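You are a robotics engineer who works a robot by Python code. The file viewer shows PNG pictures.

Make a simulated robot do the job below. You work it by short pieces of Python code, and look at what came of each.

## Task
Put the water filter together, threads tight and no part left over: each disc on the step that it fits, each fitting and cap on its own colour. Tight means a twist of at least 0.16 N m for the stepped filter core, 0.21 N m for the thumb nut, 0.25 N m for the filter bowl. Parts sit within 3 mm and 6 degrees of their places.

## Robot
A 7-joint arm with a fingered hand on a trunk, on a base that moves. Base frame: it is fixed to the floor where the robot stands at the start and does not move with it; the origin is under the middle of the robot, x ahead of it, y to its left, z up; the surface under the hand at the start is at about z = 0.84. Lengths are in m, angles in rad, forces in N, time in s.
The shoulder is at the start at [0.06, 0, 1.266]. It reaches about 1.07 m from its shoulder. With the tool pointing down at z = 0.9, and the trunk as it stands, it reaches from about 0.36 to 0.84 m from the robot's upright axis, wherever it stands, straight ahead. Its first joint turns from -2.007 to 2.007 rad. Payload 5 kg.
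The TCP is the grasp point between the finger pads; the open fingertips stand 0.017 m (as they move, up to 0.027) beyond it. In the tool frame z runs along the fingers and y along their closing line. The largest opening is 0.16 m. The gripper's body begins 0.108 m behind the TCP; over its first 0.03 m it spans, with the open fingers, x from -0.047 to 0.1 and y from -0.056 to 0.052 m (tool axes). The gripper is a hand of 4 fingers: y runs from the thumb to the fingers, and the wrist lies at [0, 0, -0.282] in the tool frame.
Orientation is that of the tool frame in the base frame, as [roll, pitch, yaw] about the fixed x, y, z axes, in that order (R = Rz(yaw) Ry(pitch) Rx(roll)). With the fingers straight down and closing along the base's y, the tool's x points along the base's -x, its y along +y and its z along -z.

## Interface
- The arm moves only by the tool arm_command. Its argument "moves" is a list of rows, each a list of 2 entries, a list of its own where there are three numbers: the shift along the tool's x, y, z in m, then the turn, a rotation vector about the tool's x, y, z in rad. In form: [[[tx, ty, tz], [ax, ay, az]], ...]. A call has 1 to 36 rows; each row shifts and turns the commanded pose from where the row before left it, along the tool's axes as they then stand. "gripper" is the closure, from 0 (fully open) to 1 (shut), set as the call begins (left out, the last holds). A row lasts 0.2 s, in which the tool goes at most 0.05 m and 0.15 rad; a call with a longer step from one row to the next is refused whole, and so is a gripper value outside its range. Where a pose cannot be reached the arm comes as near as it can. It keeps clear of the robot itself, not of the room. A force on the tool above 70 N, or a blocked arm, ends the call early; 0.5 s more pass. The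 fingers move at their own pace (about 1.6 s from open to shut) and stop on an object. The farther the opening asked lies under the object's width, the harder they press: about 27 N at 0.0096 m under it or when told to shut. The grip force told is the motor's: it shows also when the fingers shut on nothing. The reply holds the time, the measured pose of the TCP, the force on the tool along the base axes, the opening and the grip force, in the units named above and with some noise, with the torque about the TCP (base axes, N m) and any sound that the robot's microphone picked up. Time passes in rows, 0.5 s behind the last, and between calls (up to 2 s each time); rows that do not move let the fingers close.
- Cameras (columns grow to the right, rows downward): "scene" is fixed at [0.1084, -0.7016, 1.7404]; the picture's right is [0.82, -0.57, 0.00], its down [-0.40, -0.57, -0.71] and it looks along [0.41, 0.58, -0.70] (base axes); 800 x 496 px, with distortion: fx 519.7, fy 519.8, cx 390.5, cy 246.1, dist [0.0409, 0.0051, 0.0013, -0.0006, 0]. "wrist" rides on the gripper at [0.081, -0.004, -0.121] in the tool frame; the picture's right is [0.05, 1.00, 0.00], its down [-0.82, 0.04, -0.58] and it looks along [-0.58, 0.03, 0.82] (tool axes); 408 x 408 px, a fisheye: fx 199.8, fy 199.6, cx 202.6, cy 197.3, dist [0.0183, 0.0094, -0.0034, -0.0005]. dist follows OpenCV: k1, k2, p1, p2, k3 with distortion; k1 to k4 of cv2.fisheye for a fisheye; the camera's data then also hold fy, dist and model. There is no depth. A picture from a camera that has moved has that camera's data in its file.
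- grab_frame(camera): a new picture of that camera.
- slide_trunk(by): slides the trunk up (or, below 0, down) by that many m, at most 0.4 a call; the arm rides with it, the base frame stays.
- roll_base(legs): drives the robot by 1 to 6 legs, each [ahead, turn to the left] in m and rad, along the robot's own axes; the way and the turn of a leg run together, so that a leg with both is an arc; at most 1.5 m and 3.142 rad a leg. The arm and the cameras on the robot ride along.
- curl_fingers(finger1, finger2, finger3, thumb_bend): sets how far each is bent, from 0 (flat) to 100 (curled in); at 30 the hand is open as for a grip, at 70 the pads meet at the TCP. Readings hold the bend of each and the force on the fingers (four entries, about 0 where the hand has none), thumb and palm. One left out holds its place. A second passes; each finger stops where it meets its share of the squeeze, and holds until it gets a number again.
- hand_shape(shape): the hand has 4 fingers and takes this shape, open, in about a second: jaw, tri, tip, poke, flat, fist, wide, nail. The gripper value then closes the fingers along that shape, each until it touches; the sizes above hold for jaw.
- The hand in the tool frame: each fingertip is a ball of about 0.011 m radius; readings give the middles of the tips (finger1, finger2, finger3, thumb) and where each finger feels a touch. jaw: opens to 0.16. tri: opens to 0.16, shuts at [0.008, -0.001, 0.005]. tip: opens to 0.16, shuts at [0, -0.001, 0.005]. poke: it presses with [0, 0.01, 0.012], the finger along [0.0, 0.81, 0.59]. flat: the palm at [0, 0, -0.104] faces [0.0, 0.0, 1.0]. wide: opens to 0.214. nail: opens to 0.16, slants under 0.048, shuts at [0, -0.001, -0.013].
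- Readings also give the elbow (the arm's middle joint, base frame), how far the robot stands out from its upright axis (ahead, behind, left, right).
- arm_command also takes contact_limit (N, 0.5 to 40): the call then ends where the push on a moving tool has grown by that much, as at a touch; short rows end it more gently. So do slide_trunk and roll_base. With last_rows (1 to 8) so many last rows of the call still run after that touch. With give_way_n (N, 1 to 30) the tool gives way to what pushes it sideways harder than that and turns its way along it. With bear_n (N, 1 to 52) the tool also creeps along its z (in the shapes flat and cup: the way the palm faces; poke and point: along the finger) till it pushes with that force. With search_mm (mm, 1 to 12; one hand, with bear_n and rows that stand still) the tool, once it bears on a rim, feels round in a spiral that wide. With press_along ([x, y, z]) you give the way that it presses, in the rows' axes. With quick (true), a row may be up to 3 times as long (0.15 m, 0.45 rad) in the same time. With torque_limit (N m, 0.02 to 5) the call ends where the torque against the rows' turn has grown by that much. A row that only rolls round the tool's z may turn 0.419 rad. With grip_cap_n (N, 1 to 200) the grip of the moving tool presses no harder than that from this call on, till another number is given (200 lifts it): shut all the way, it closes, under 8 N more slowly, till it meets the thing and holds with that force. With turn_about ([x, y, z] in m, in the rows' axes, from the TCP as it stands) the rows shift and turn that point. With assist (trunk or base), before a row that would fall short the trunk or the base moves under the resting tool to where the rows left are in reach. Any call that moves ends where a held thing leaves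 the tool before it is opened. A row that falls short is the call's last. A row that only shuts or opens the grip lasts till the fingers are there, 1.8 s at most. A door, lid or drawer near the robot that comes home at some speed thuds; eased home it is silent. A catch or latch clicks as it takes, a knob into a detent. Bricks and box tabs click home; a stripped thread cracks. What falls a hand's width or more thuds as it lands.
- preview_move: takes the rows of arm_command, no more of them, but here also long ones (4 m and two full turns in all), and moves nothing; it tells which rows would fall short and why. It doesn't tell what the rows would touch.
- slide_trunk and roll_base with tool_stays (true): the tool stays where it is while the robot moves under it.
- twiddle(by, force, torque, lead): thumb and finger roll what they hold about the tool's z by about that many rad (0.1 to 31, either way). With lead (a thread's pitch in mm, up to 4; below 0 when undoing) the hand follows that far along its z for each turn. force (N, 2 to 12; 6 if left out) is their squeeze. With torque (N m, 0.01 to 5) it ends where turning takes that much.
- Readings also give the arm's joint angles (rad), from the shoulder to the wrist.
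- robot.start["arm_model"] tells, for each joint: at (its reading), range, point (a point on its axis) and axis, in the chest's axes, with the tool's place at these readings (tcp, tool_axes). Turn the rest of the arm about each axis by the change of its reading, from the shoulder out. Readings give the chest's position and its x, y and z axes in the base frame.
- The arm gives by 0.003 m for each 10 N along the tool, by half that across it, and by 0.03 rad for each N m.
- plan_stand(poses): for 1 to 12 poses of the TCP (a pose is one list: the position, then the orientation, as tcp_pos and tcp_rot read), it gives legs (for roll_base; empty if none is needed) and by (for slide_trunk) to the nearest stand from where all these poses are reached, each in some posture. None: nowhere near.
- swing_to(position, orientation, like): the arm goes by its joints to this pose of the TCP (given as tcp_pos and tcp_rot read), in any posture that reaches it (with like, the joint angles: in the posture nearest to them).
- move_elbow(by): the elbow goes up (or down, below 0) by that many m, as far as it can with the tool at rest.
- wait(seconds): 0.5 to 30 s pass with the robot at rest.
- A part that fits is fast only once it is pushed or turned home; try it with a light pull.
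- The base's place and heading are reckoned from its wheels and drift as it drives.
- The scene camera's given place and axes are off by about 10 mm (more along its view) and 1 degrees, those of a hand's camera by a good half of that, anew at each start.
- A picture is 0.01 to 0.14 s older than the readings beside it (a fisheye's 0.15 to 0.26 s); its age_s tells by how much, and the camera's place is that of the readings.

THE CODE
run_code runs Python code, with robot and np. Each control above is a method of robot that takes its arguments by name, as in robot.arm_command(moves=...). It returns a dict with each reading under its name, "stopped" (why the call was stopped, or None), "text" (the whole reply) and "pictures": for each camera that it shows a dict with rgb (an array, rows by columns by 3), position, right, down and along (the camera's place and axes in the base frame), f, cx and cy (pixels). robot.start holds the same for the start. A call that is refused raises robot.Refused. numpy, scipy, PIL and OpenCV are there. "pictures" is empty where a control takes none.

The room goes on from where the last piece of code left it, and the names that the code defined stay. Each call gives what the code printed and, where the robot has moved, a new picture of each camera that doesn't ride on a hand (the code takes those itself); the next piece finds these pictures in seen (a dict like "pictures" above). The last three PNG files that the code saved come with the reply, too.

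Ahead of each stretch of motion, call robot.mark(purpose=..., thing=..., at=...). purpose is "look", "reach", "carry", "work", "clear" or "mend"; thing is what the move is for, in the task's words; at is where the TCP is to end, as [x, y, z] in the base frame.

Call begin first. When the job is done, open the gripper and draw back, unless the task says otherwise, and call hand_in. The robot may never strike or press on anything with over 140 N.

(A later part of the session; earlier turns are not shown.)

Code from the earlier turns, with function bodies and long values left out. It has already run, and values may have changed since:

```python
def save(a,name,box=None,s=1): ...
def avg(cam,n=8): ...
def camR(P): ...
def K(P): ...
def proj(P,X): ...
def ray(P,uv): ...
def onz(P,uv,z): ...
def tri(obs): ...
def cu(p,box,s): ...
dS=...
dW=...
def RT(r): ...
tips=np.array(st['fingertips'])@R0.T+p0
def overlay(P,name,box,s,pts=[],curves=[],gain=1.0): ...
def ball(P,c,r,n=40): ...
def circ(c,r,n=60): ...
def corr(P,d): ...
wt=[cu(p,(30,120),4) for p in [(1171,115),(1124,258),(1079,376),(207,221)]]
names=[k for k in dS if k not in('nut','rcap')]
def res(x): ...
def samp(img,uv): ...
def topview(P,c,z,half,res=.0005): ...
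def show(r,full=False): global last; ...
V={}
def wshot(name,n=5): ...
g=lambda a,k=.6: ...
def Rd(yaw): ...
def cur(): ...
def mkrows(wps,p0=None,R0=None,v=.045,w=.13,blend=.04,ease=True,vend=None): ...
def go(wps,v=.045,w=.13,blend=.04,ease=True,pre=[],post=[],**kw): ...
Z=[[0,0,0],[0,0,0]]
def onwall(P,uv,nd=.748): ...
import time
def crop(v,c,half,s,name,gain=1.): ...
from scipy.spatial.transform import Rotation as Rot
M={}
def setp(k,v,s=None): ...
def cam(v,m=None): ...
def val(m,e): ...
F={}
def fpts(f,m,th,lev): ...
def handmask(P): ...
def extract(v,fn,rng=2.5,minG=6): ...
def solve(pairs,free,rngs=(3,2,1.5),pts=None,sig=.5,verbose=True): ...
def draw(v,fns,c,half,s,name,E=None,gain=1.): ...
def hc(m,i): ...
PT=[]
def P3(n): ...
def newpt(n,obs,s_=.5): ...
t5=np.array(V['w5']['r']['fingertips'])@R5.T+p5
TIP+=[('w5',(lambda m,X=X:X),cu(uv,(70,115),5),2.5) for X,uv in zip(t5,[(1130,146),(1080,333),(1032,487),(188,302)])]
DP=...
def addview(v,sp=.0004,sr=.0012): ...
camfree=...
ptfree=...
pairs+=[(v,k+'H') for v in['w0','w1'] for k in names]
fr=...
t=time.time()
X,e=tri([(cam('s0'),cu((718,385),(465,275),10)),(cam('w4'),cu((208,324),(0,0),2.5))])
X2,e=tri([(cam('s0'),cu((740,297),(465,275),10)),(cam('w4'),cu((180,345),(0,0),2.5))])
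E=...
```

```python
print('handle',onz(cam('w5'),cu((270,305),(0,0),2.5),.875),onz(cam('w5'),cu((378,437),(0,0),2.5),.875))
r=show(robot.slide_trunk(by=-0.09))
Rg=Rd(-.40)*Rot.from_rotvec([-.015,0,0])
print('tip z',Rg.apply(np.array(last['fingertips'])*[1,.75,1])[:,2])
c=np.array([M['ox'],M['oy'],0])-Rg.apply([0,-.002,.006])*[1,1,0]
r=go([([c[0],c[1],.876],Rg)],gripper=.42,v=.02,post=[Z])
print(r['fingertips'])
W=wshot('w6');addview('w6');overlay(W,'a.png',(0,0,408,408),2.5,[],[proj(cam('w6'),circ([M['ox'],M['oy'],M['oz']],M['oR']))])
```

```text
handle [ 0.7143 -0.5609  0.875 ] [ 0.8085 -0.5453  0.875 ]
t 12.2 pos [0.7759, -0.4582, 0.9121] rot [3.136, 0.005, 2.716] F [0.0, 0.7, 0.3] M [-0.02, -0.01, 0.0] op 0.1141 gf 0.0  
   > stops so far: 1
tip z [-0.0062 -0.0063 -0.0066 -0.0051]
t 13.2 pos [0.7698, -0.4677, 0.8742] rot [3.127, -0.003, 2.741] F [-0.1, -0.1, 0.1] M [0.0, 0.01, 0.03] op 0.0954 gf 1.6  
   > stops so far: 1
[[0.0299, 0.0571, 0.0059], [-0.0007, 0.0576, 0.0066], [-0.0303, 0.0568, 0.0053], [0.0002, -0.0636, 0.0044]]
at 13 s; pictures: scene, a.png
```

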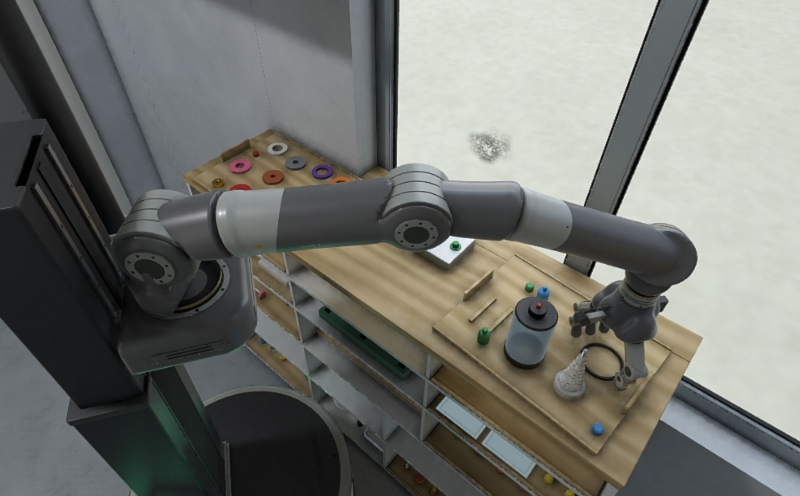

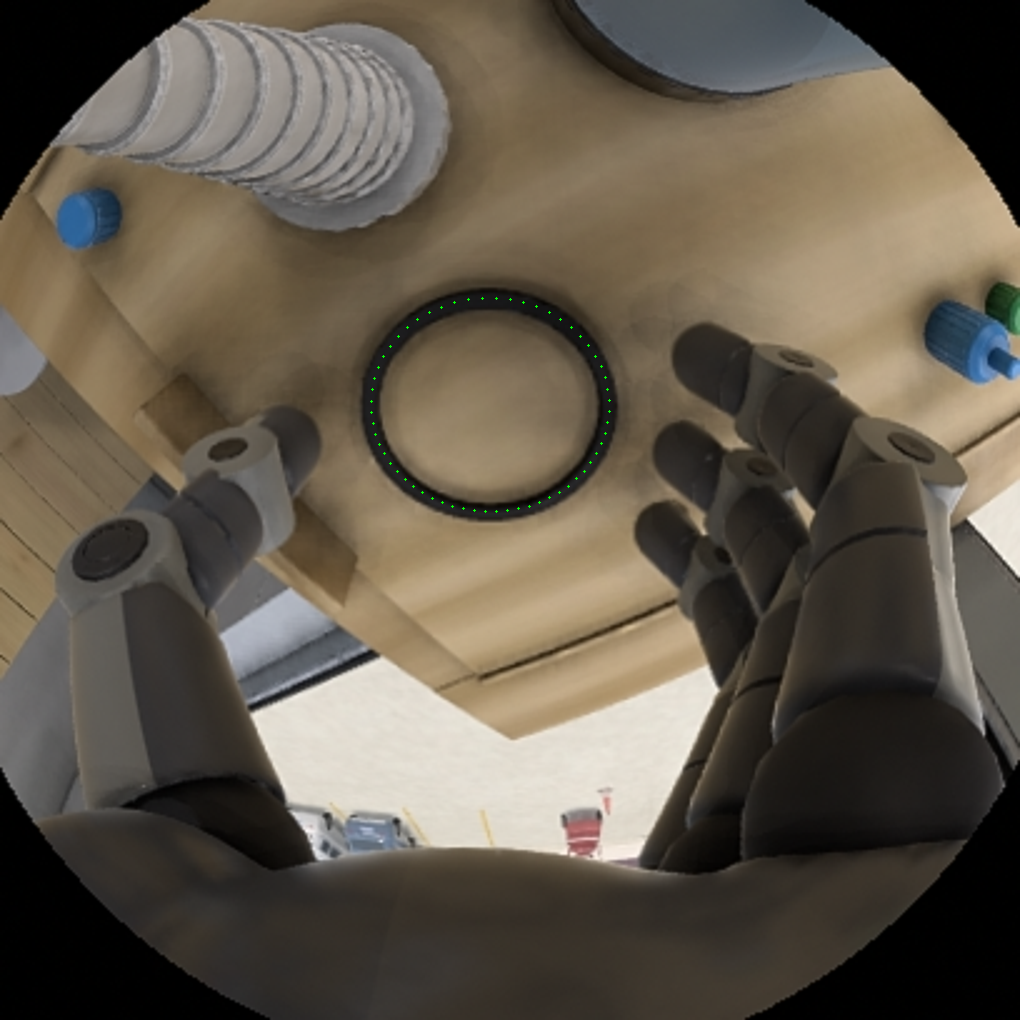

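```python
print(last['finger forces'],last['bend'])
p,R=cur()
r=go([([c[0],c[1],.860],Rg)],v=.003,ease=False,contact_limit=2.5,gripper=.45)
print(r['fingertips'],r['finger forces']); print([l for l in r['text'].split('\n') if 'touch' in l])
R_,p_=RT(r);print((np.array(r['fingertips'])@R_.T+p_)[:,2]-.011)
```

```text
[0.1, 0.0, 0.0, 0.0, 0.0, 0.0] [47.0, 47.0, 47.0, 45.0]
t 14.8 pos [0.7707, -0.4685, 0.8637] rot [3.128, -0.003, 2.741] F [-0.8, -0.3, 1.1] M [-0.01, 0.02, -0.03] op 0.0877 gf 0.0 STOP: stopped in row 5: the force on the tool changed by as much as was asked; the commanded pose now lies on the row's line, as far along as the tool got
   > touch: [-, -, -, [-0.0056, -0.0644, 0.0171]]
   > stops so far: 1
   > stopped in row 5: the force on the tool changed by as much as was asked; the commanded pose now lies on the row's line, as far along as the tool got
[[0.0297, 0.0555, 0.0056], [-0.0002, 0.0548, 0.0058], [-0.0296, 0.055, 0.0057], [0.0001, -0.0572, 0.0044]] [0.1, 0.0, 0.1, 0.0, 0.6, 0.0]
['touch: [-, -, -, [-0.0056, -0.0644, 0.0171]]']
[0.8479 0.8476 0.8477 0.8475]
at 15 s; pictures: scene
```

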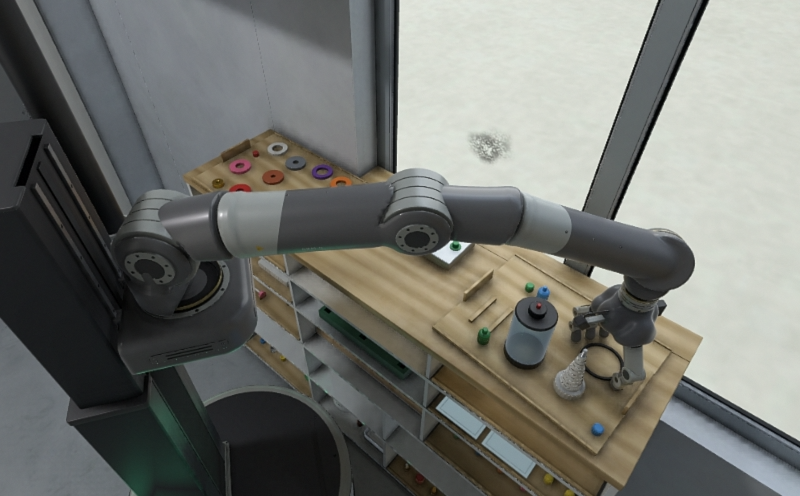

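```python
def fing(r):
    print('  tips',r['fingertips'],'ff',r['finger forces'],'bend',r['bend'])
r=show(robot.arm_command(moves=[Z]*6,gripper=1.0,grip_cap_n=5,bear_n=3));fing(r)
W=wshot('w7');addview('w7');overlay(W,'a.png',(70,90,330,250),5,[],[proj(cam('w7'),circ([M['ox'],M['oy'],M['oz']],M['oR']))],1.3)
```

```text
t 17.5 pos [0.7706, -0.4663, 0.8645] rot [3.125, -0.003, 2.741] F [1.0, 1.5, 4.4] M [0.05, 0.02, 0.01] op 0.0641 gf 2.9  
   > mean force: [0.44, 1.64, 3.51]
   > touch: [[0.0258, 0.0248, 0.0161], -, [-0.026, 0.024, 0.015], [0.0002, -0.0481, 0.0137]]
   > stops so far: 1
  tips [[0.0294, 0.0274, 0.0069], [0.0002, 0.046, 0.0061], [-0.0298, 0.0275, 0.0069], [0.0002, -0.0545, 0.0044]] ff [3.8, 0.0, 1.3, 0.0, 2.5, 0.0] bend [61.0, 52.0, 61.0, 49.0]
at 17 s; pictures: scene, a.png
```

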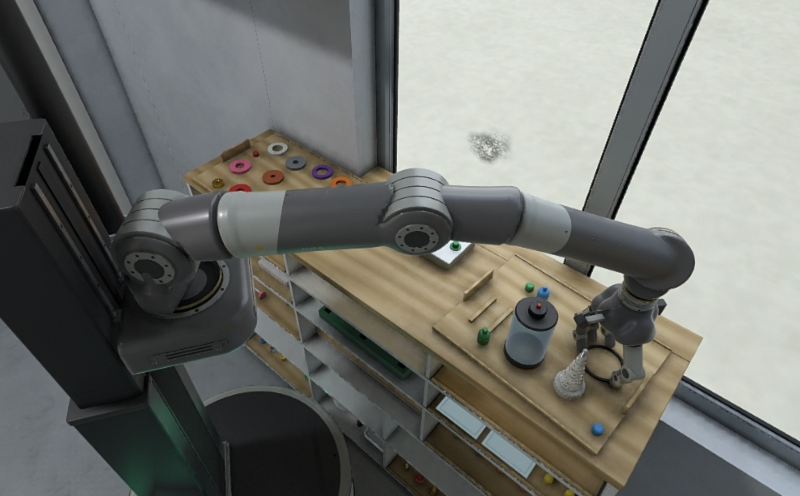

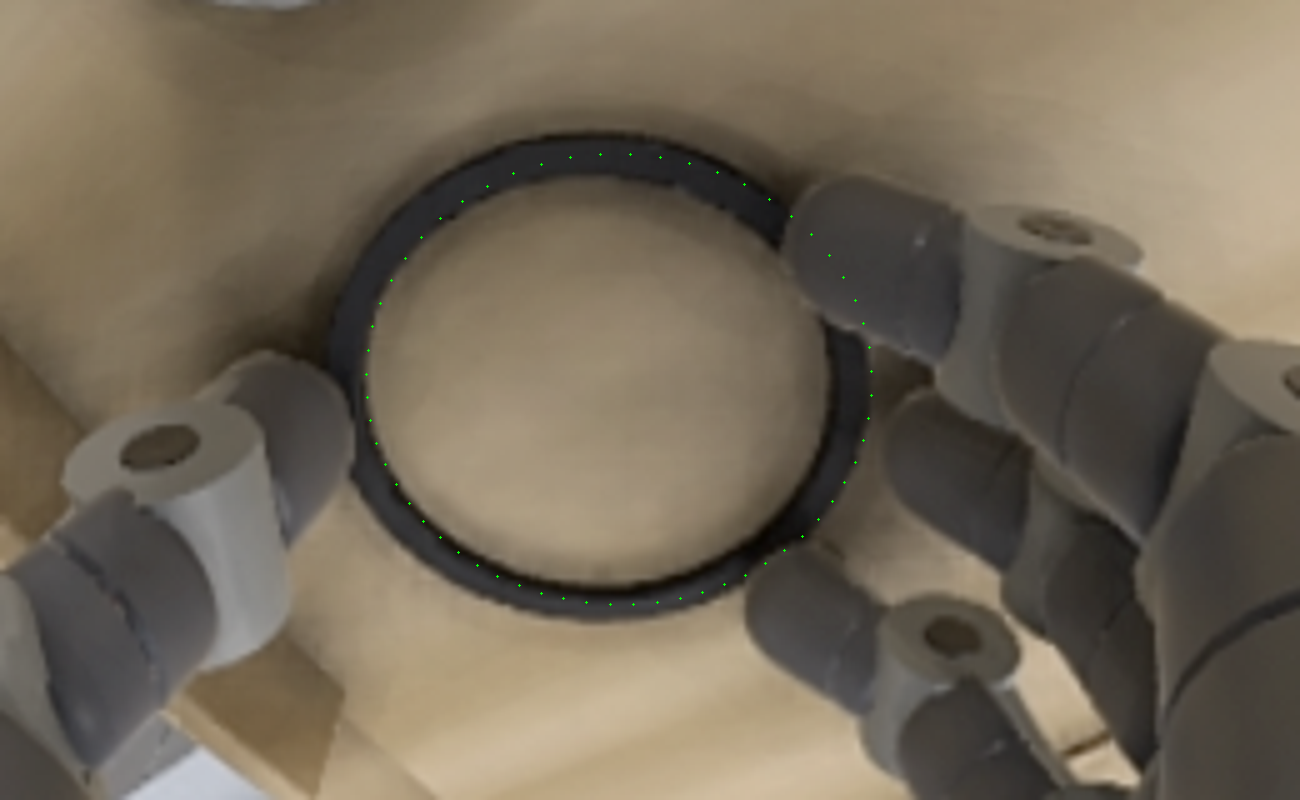

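```python
robot.mark(purpose='carry',thing='O-ring',at=[0.698,-0.001,0.888])
p,R=cur()
r=go([(p+[0,0,.03],None)],v=.008);fing(r)
W=wshot('w8');addview('w8');overlay(W,'a.png',(70,90,330,250),5,[],[proj(cam('w8'),circ([M['ox'],M['oy'],M['oz']],M['oR']))],1.3)
```

```text
t 18.7 pos [0.7716, -0.4684, 0.8754] rot [3.127, -0.003, 2.741] F [-0.1, -0.1, 0.3] M [0.01, 0.0, 0.0] op 0.0426 gf 0.0 STOP: stopped in row 4: the held thing left the tool; the commanded pose is now the measured one
   > stops so far: 1
   > stopped in row 4: the held thing left the tool; the commanded pose is now the measured one
  tips [[0.0301, 0.0187, 0.0079], [-0.0003, 0.0366, 0.0076], [-0.0301, 0.0172, 0.007], [0.0004, -0.0413, 0.0034]] ff [0.1, 0.0, 0.0, 0.1, 0.0, 0.1] bend [66.0, 57.0, 66.0, 55.0]
at 19 s; pictures: scene, a.png
```

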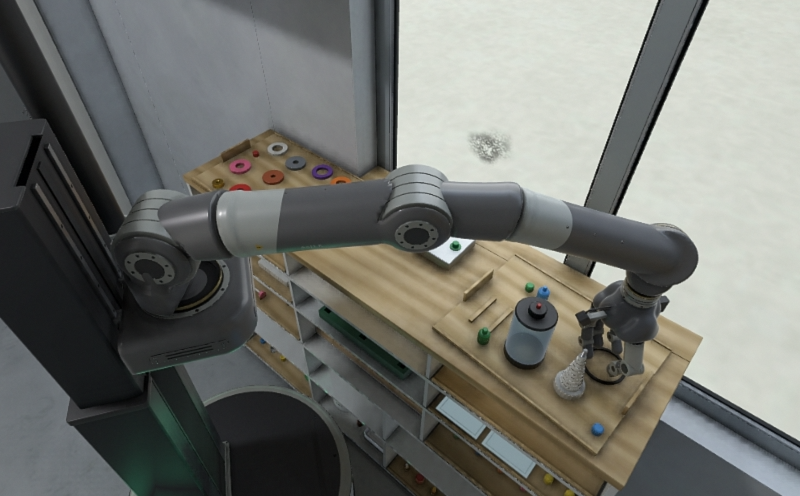

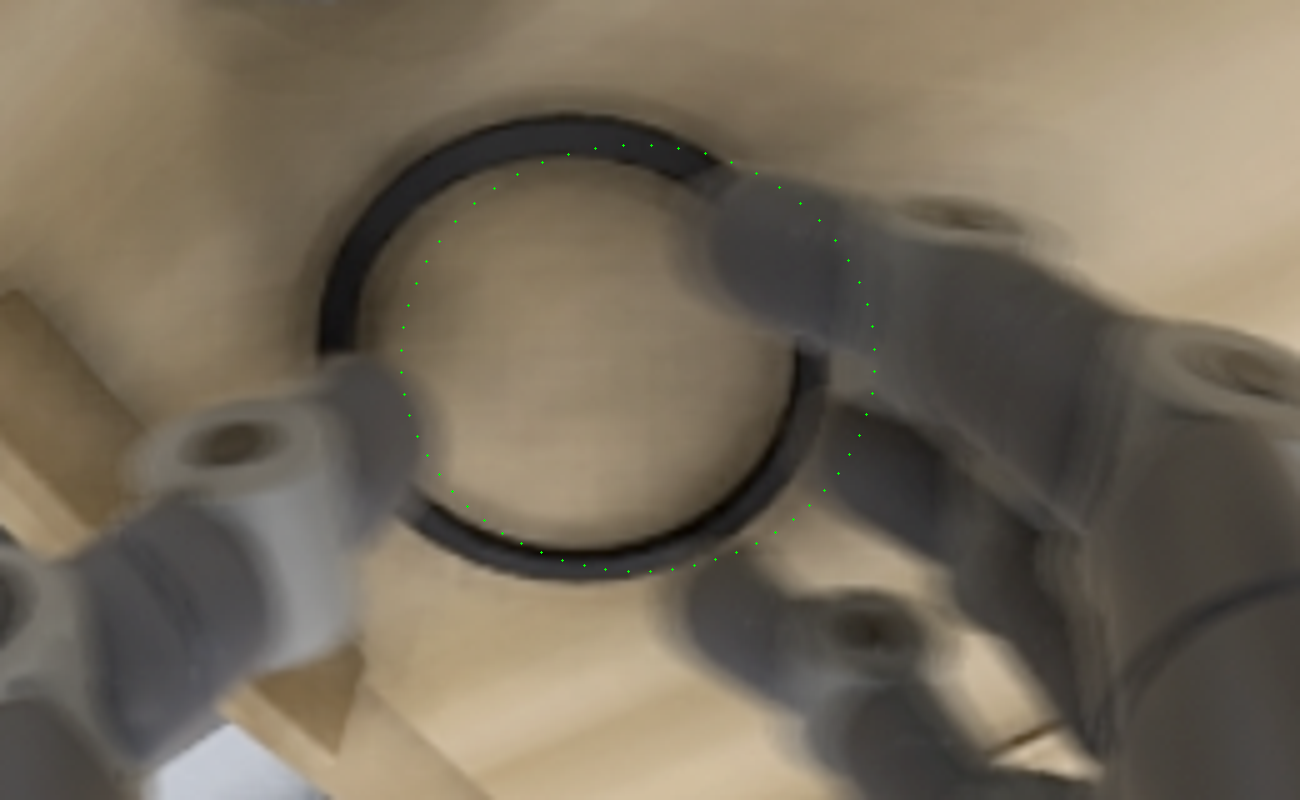

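```python
S8=avg('scene',6);V['s8']=S8
Wn=wshot('w8');addview('w8')
X=onz(cam('w8'),cu((575,348),(70,90),5),.848);print(X)
M['ox'],M['oy']=X[:2];M['oz']=.848
E=solve([('s8','ring')],['ox','oy'],rngs=(3,2),pts=[])
yaw=-.9;Rn=Rd(yaw);ey=Rn.apply([0,1,0])
pin=np.array([M['ox'],M['oy'],0])+M['oR']*ey;print(pin)
wps=[([pin[0],pin[1],.91],Rn)]
print(robot.preview_move(moves=mkrows(wps+[([pin[0],pin[1],.85],Rn),([pin[0],pin[1],.93],Rn)]))['text'])
```

```text
[ 0.7609 -0.4782  0.848 ]
ox=0.7659(0.3) oy=-0.4789(0.3)
rms px 
pts []
[ 0.7961 -0.455   0.    ]
every row is in reach
fingertips at the last pose, as now bent (base frame): [[0.782, -0.428, 0.923], [0.806, -0.447, 0.923], [0.819, -0.475, 0.923], [0.778, -0.469, 0.926]]
at 20 s; pictures: scene
```

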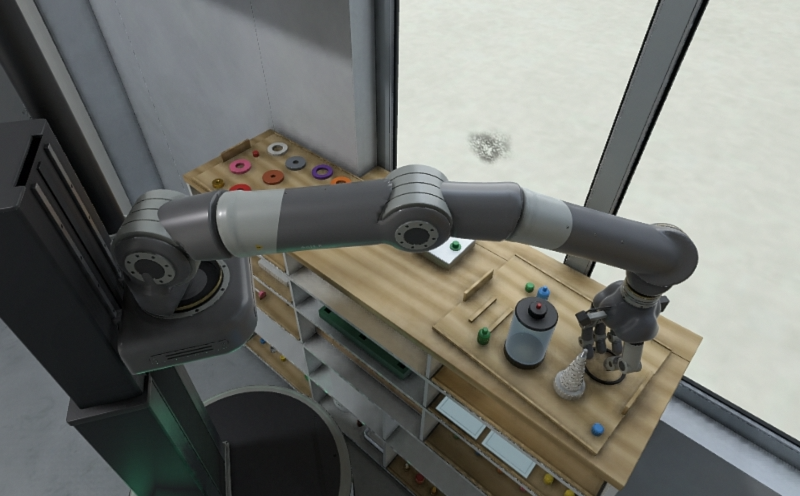

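```python
robot.mark(purpose='mend',thing='O-ring',at=[pin[0],pin[1],0.85])
r=go([([.778,-.465,.897],Rd(-.5)),([pin[0],pin[1],.90],Rn)],v=.03)
r=show(robot.hand_shape(shape='nail'));fing(r)
r=go([([pin[0],pin[1],.872],Rn)],v=.008,gripper=.89,post=[Z]*3);fing(r)
W=wshot('w9');addview('w9');overlay(W,'a.png',(0,0,408,408),3,[],[proj(cam('w9'),circ([M['ox'],M['oy'],M['oz']],M['oR']))],1.3)
S9=avg('scene',5);save(g(S9['rgb'],.7),'b.png',(540,260,720,410),6)
```

```text
t 21.9 pos [0.7951, -0.4546, 0.9008] rot [-3.14, 0.001, 2.245] F [0.7, 0.3, -0.3] M [-0.02, 0.05, 0.03] op 0.0 gf 4.5  
   > stops so far: 1
t 22.8 pos [0.7951, -0.4548, 0.901] rot [3.14, 0.002, 2.245] F [-0.3, -0.9, -0.6] M [0.0, 0.03, -0.01] op 0.1601 gf 0.0  
   > stops so far: 1
  tips [[0.03, 0.1133, -0.005], [-0.0004, 0.0878, 0.008], [-0.0302, 0.116, -0.0071], [0.0002, -0.0855, 0.0074]] ff [0.0, 0.0, 0.0, 0.0, 0.0, 0.1] bend [10.0, 31.0, 8.0, 31.0]
t 25.1 pos [0.7958, -0.4561, 0.8724] rot [-3.141, 0.0, 2.238] F [-0.3, 0.1, 0.3] M [0.0, 0.02, -0.01] op 0.0361 gf 0.0  
   > mean force: [-0.1, -0.19, 0.01]
   > stops so far: 1
  tips [[0.0294, 0.122, -0.0118], [-0.0001, 0.0192, -0.0127], [-0.0302, 0.1208, -0.0113], [-0.0001, -0.0307, -0.0143]] ff [0.0, 0.1, 0.0, 0.1, 0.0, 0.0] bend [3.0, 70.0, 3.0, 47.0]
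at 25 s; pictures: scene, a.png, b.png
```

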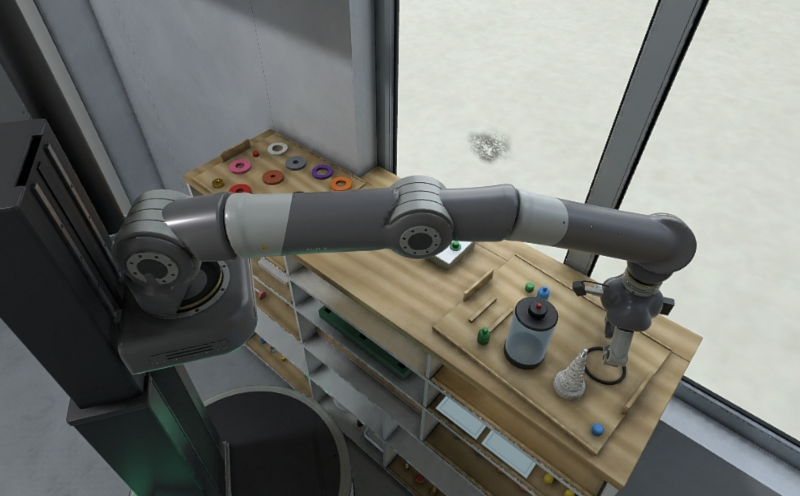

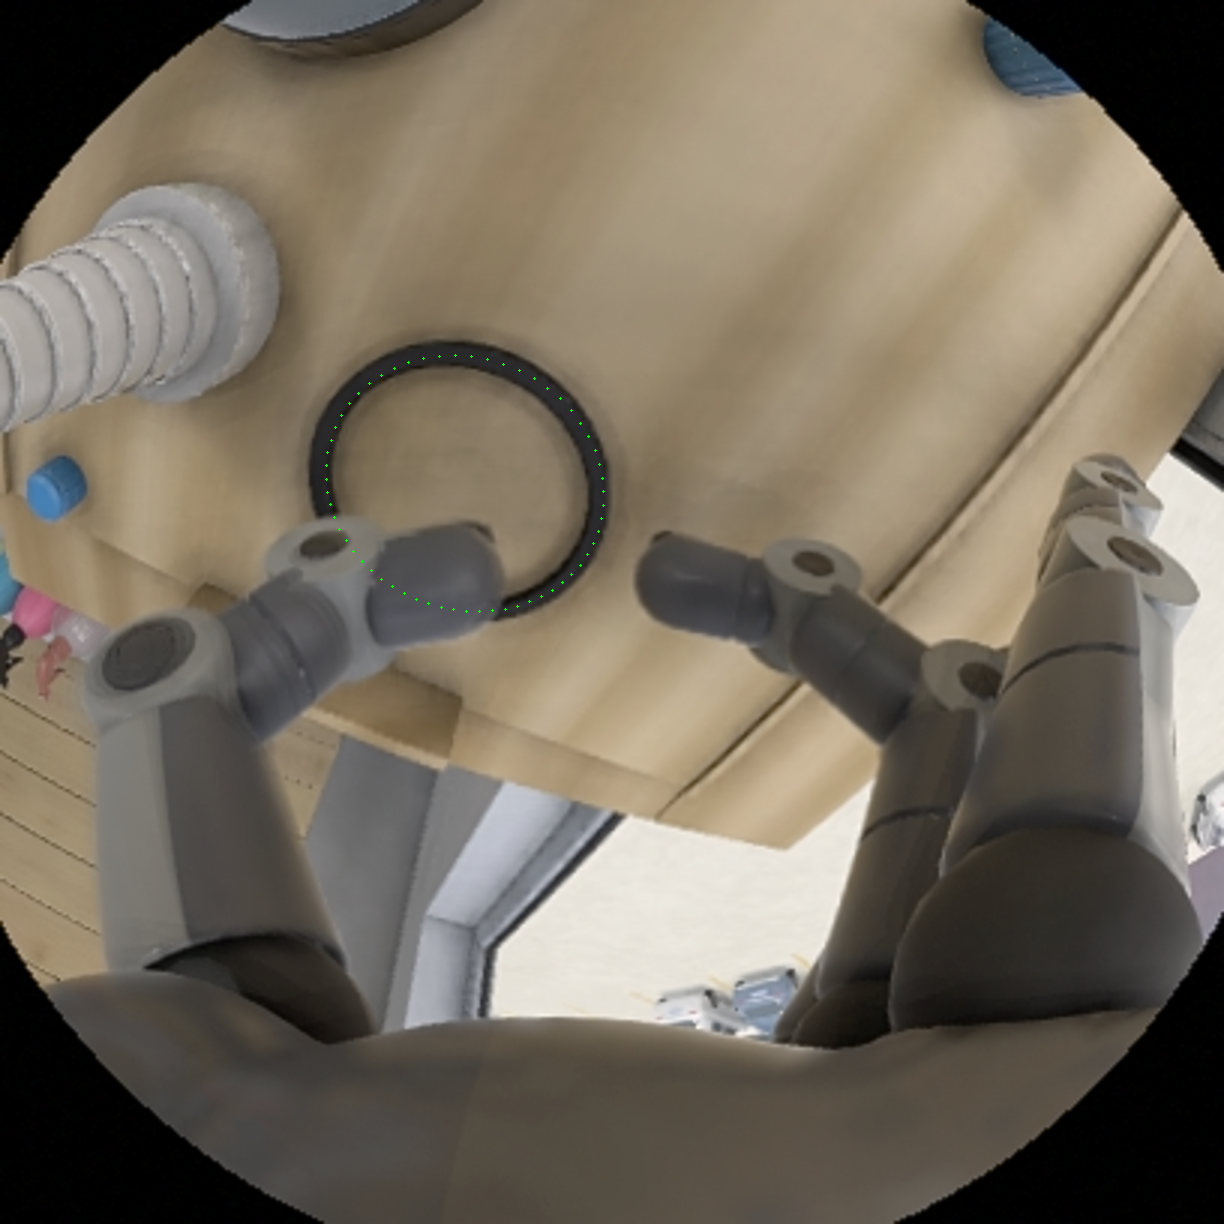

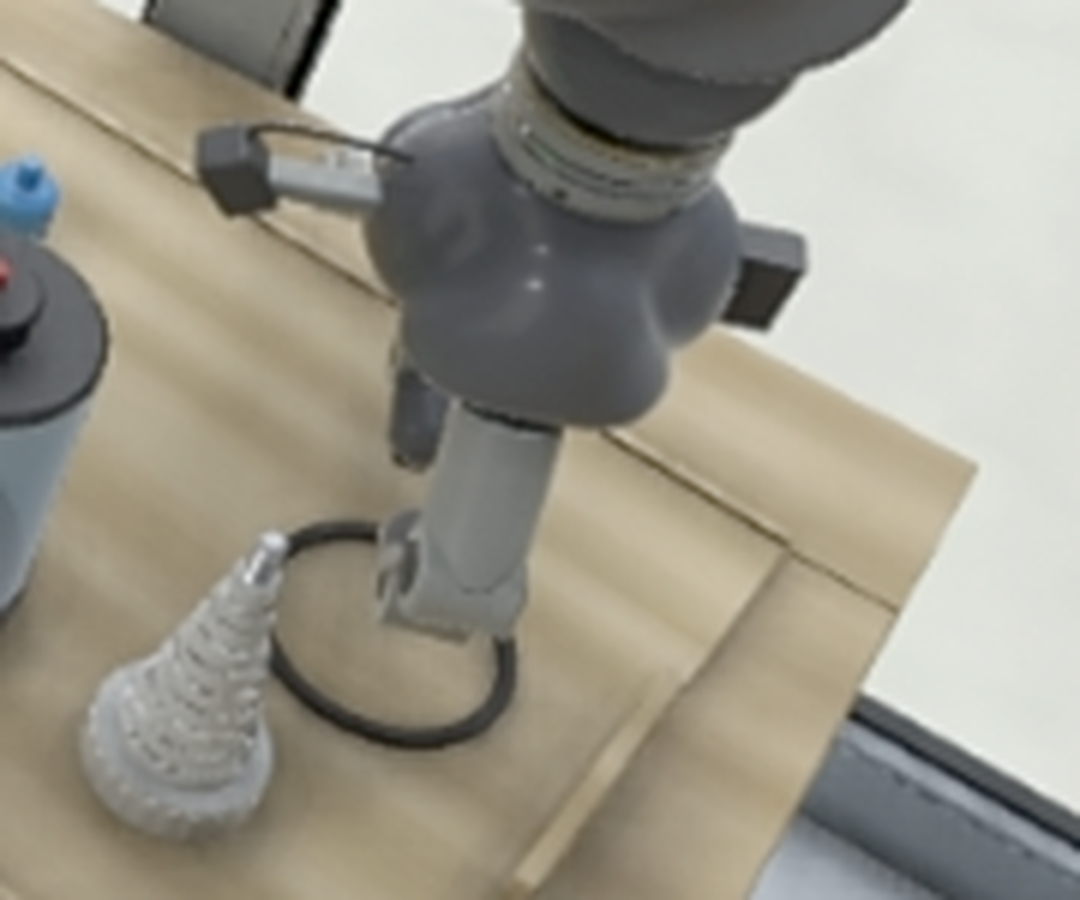

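```python
W=wshot('w9');addview('w9')
E=solve([('w9','ring')],['ox','oy'],rngs=(3,2),pts=[])
pin=np.array([M['ox'],M['oy'],0])+M['oR']*ey;print(pin)
overlay(W,'a.png',(90,100,290,240),6,[],[proj(cam('w9'),circ([M['ox'],M['oy'],M['oz']],M['oR']))],1.3)
q=pin+.001*ey
r=go([([q[0],q[1],.853],Rn)],v=.01);fing(r)
r=go([([q[0],q[1],.840],Rn)],v=.003,ease=False,contact_limit=2.5);fing(r)
W=wshot('w10');addview('w10');overlay(W,'b.png',(70,100,310,270),5,[],[proj(cam('w10'),circ([M['ox'],M['oy'],M['oz']],M['oR']))],1.3)
```

```text
ox=0.7672(0.1) oy=-0.4799(0.2)
rms px w9.ring:0.37
pts []
[ 0.7973 -0.4559  0.    ]
t 26.3 pos [0.7979, -0.4538, 0.8526] rot [-3.141, 0.0, 2.238] F [-0.3, -0.1, -0.8] M [0.01, 0.01, 0.02] op 0.0178 gf 0.0  
   > stops so far: 1
  tips [[0.0299, 0.1214, -0.011], [0.0005, 0.0184, -0.0121], [-0.0303, 0.1217, -0.0141], [0.0001, -0.0222, -0.014]] ff [0.1, 0.1, 0.0, 0.1, 0.0, 0.0] bend [4.0, 71.0, 4.0, 56.0]
t 27.6 pos [0.799, -0.455, 0.8463] rot [-3.141, 0.0, 2.246] F [-0.3, -0.4, 0.2] M [0.01, 0.01, 0.01] op 0.0178 gf 0.1 STOP: stopped in row 4: the force on the tool changed by as much as was asked; the commanded pose now lies on the row's line, as far along as the tool got
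   > stops so far: 1
   > stopped in row 4: the force on the tool changed by as much as was asked; the commanded pose now lies on the row's line, as far along as the tool got
  tips [[0.0301, 0.1255, -0.0158], [0.0005, 0.0184, -0.0121], [-0.0301, 0.125, -0.0156], [0.0001, -0.0222, -0.014]] ff [0.1, 0.1, 0.0, 0.0, 0.0, 0.0] bend [0.0, 71.0, 2.0, 56.0]
at 28 s; pictures: scene, a.png, b.png
```

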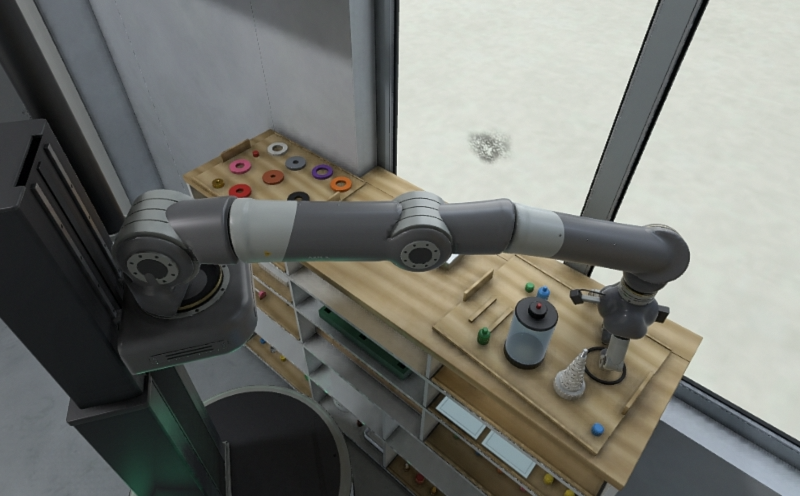

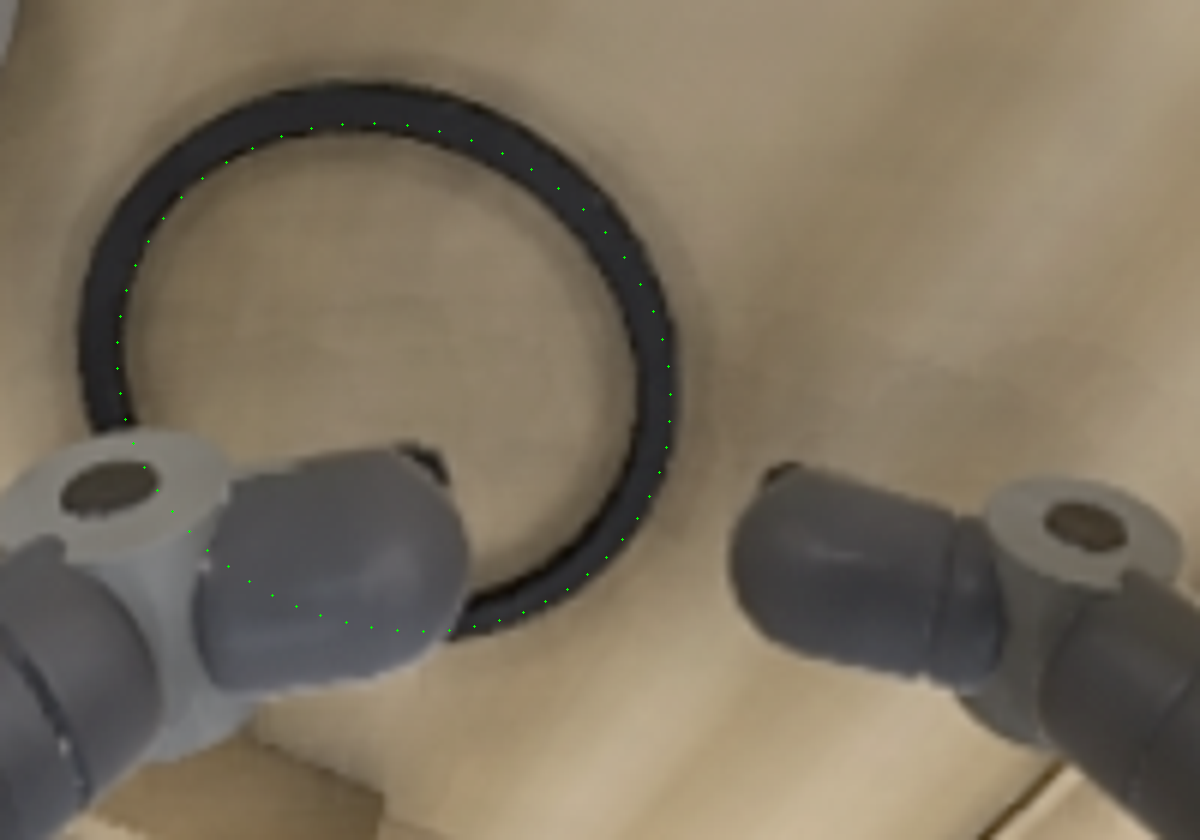

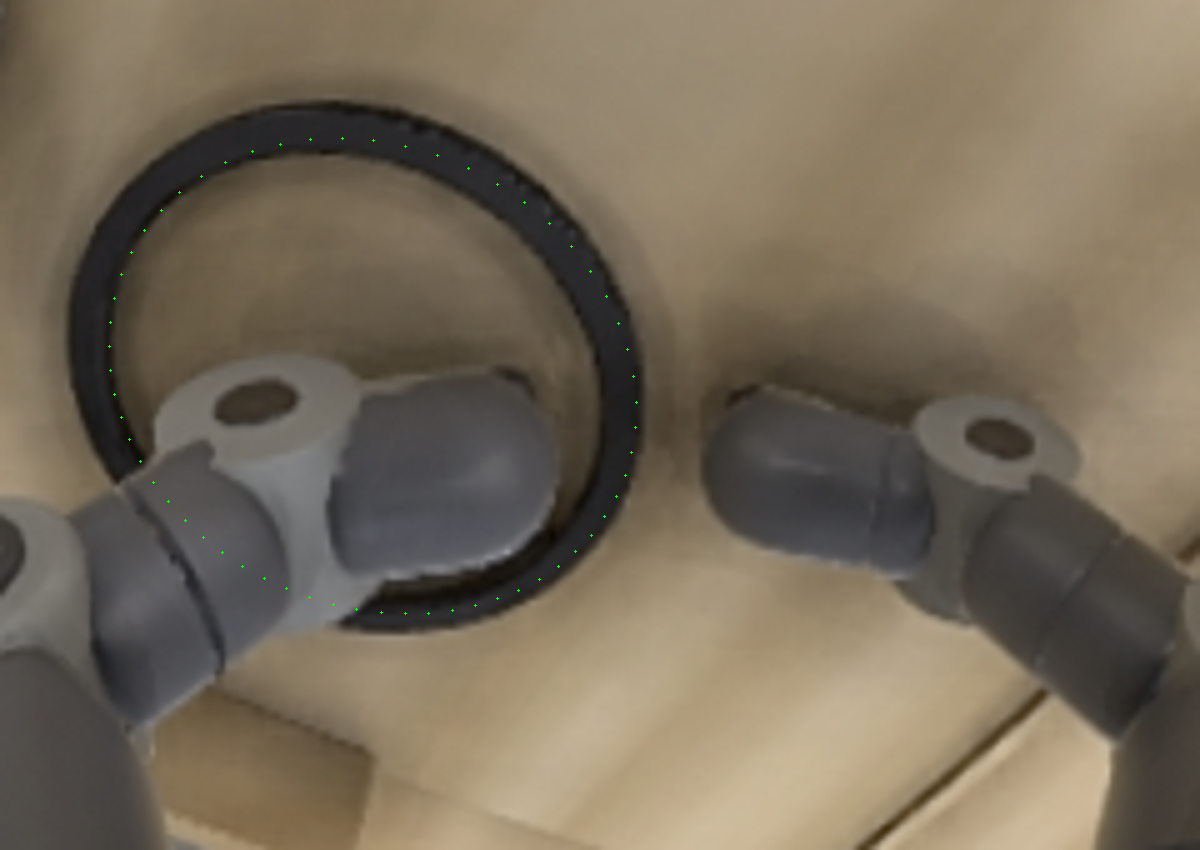

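```python
r=show(robot.arm_command(moves=[Z]*2,bear_n=3));fing(r)
r=show(robot.arm_command(moves=[Z]*4,gripper=1.0,grip_cap_n=5,bear_n=3));fing(r)
W=wshot('w11');addview('w11');overlay(W,'a.png',(70,100,310,270),5,[],[],1.3)
```

```text
t 28.5 pos [0.7987, -0.4558, 0.8444] rot [3.14, -0.001, 2.245] F [-0.7, -0.1, 3.4] M [0.06, -0.07, -0.02] op 0.018 gf 0.1  
   > mean force: [-0.13, 0.18, 1.0]
   > touch: [[0.0307, 0.1228, -0.0049], -, -, [0.0005, -0.0212, -0.0014]]
   > stops so far: 1
  tips [[0.03, 0.1249, -0.0146], [0.0005, 0.0184, -0.0121], [-0.0301, 0.125, -0.0156], [0.0001, -0.0222, -0.014]] ff [0.7, 0.1, 0.0, 0.0, 2.7, 0.0] bend [0.0, 71.0, 2.0, 56.0]
t 30.4 pos [0.8002, -0.4538, 0.8489] rot [3.116, -0.004, 2.241] F [2.6, 1.6, 6.6] M [0.7, -0.49, -0.09] op 0.0 gf 4.7  
   > mean force: [1.3, 1.03, 5.02]
   > touch: [[0.0304, 0.1163, 0.0014], [-0.0015, -0.0001, -0.0065], -, [-0.0014, -0.0058, -0.0034]]
   > stops so far: 1
  tips [[0.0294, 0.1162, -0.0071], [-0.0006, 0.0077, -0.0119], [-0.0301, 0.1065, -0.0011], [-0.0002, -0.0144, -0.0141]] ff [6.8, 4.0, 0.0, 0.1, 4.3, 0.0] bend [8.0, 75.0, 18.0, 86.0]
at 30 s; pictures: scene, a.png
```

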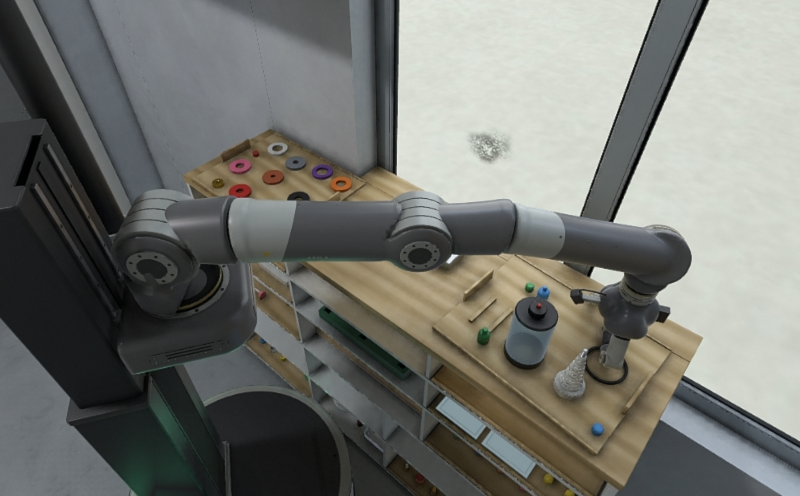

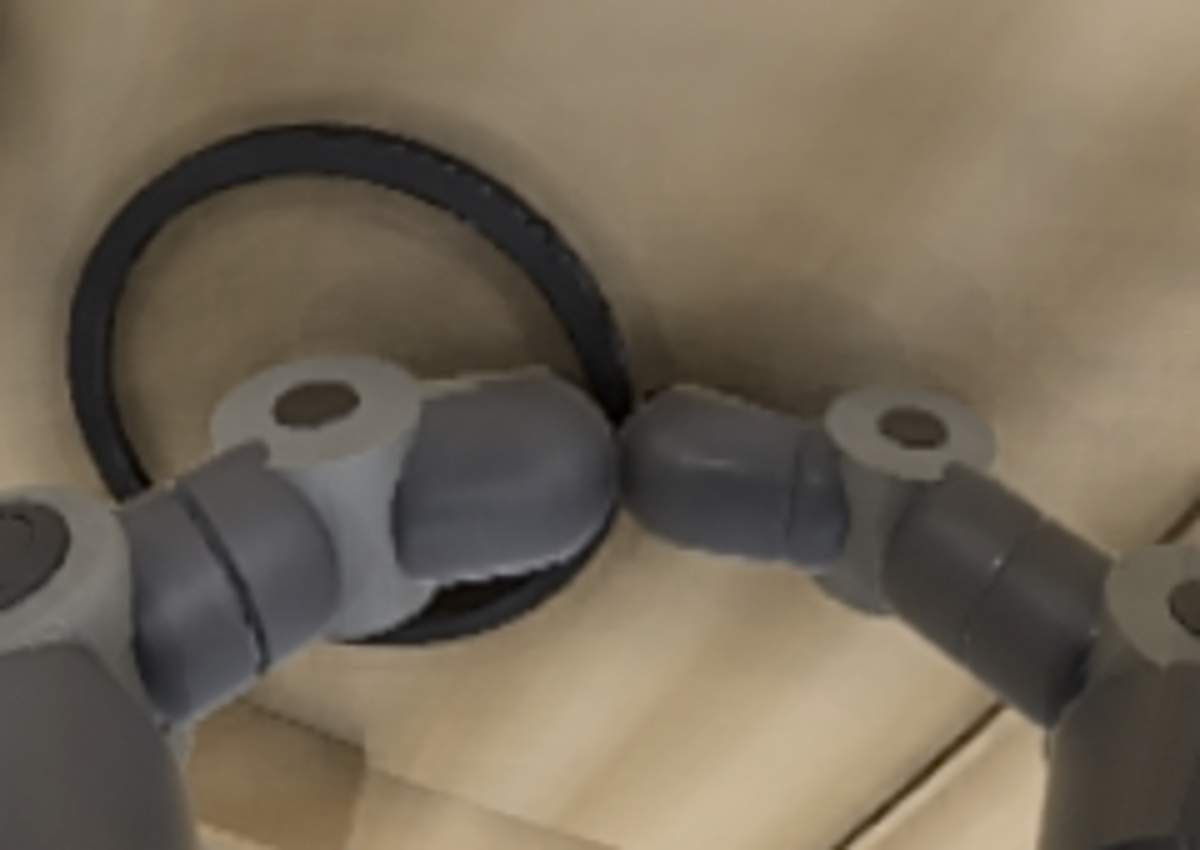

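```python
robot.mark(purpose='carry',thing='O-ring',at=[0.73,0.0,0.892])
p,R=cur()
r=go([(p+[0,0,.024],None)],v=.008);fing(r)
W=wshot('w12');addview('w12');overlay(W,'a.png',(70,100,310,270),5,[],[],1.3)
S9=avg('scene',5);save(g(S9['rgb'],.7),'b.png',(560,320,660,400),10)
```

```text
t 31.9 pos [0.799, -0.4544, 0.8684] rot [3.141, -0.002, 2.24] F [0.7, 0.0, 1.0] M [0.0, 0.02, 0.04] op 0.0 gf 4.6  
   > touch: [-, [-0.0008, 0.0003, -0.005], -, [-0.0007, -0.0052, -0.004]]
   > stops so far: 1
  tips [[0.0297, 0.1106, -0.0033], [-0.0006, 0.0077, -0.0119], [-0.0291, 0.1014, 0.0017], [-0.0002, -0.0144, -0.0141]] ff [0.0, 4.2, 0.0, 0.0, 4.7, 0.1] bend [13.0, 75.0, 22.0, 86.0]
at 32 s; pictures: scene, a.png, b.png
```

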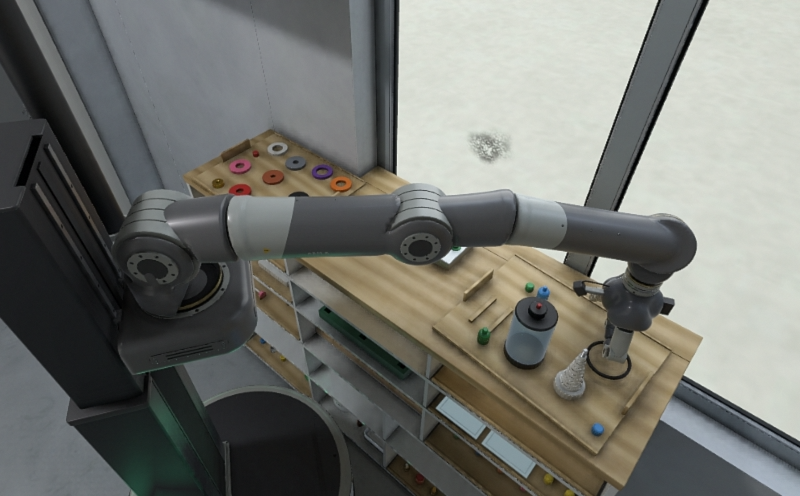

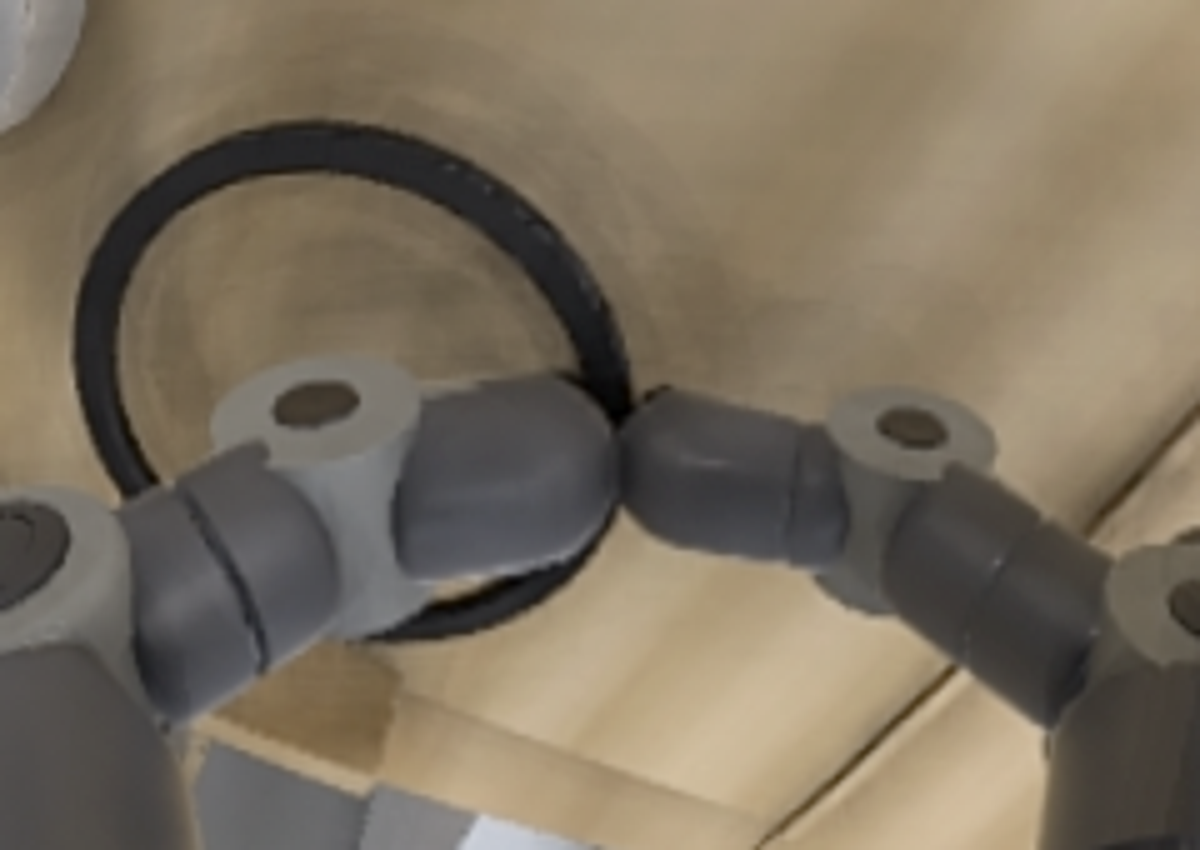

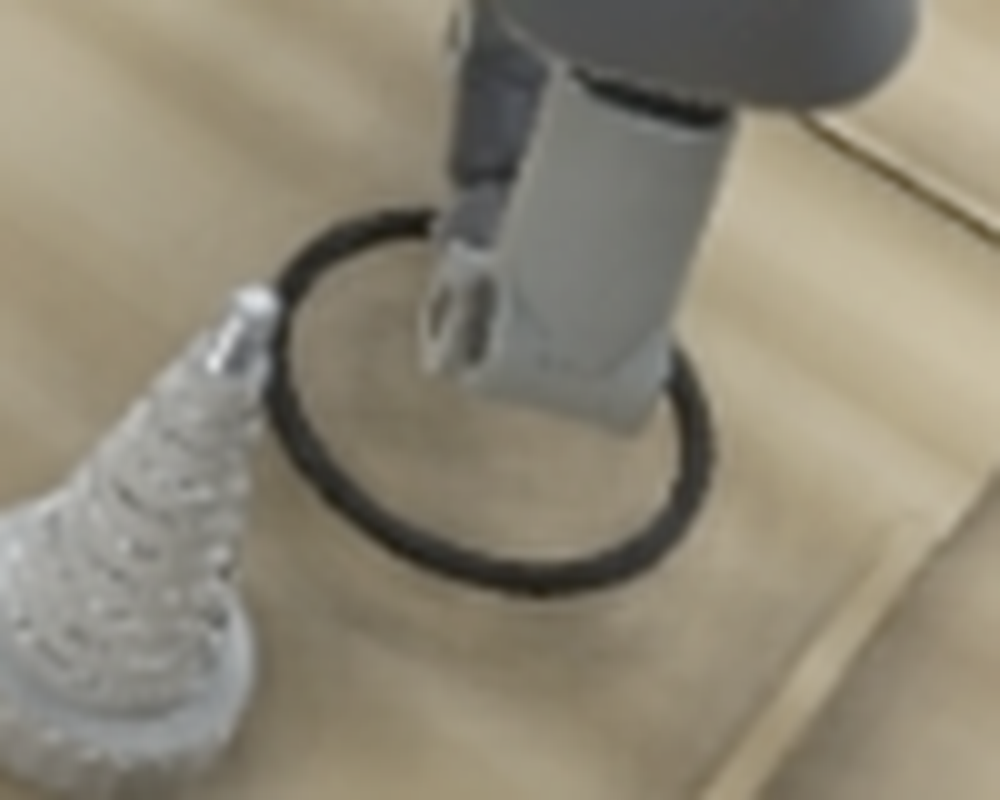

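```python
V['s12']=S9;V['s12']['r']=V['w12']['r']
yaw=-.55;Rn=Rd(yaw);ey=Rn.apply([0,1,0])
q=np.array([M['cx'],M['cy'],0])+.041*ey
r=go([([.80,-.44,.935],None),([.785,-.2,.955],Rd(-.7)),([q[0],q[1],.925],Rn)],v=.035,post=[Z]);fing(r)
W=wshot('w13');addview('w13');overlay(W,'a.png',(50,70,310,270),5,[],[],1.3)
V['s13']=avg('scene',5);V['s13']['r']=V['w13']['r'];save(g(V['s13']['rgb'],.7),'b.png',(380,170,500,270),10)
```

```text
t 35.8 pos [0.7158, 0.0338, 0.9258] rot [3.14, -0.003, 2.596] F [-0.4, 0.3, -0.2] M [0.02, -0.01, 0.01] op 0.0 gf 5.0  
   > touch: [-, [-0.0005, 0.001, -0.0059], -, [-0.001, -0.0055, -0.0048]]
   > stops so far: 1
  tips [[0.0297, 0.1106, -0.0033], [-0.0006, 0.0077, -0.0119], [-0.0303, 0.0998, 0.0018], [-0.0002, -0.0144, -0.0141]] ff [0.0, 3.5, 0.1, 0.0, 3.8, 0.0] bend [13.0, 75.0, 23.0, 86.0]
at 36 s; pictures: scene, a.png, b.png
```

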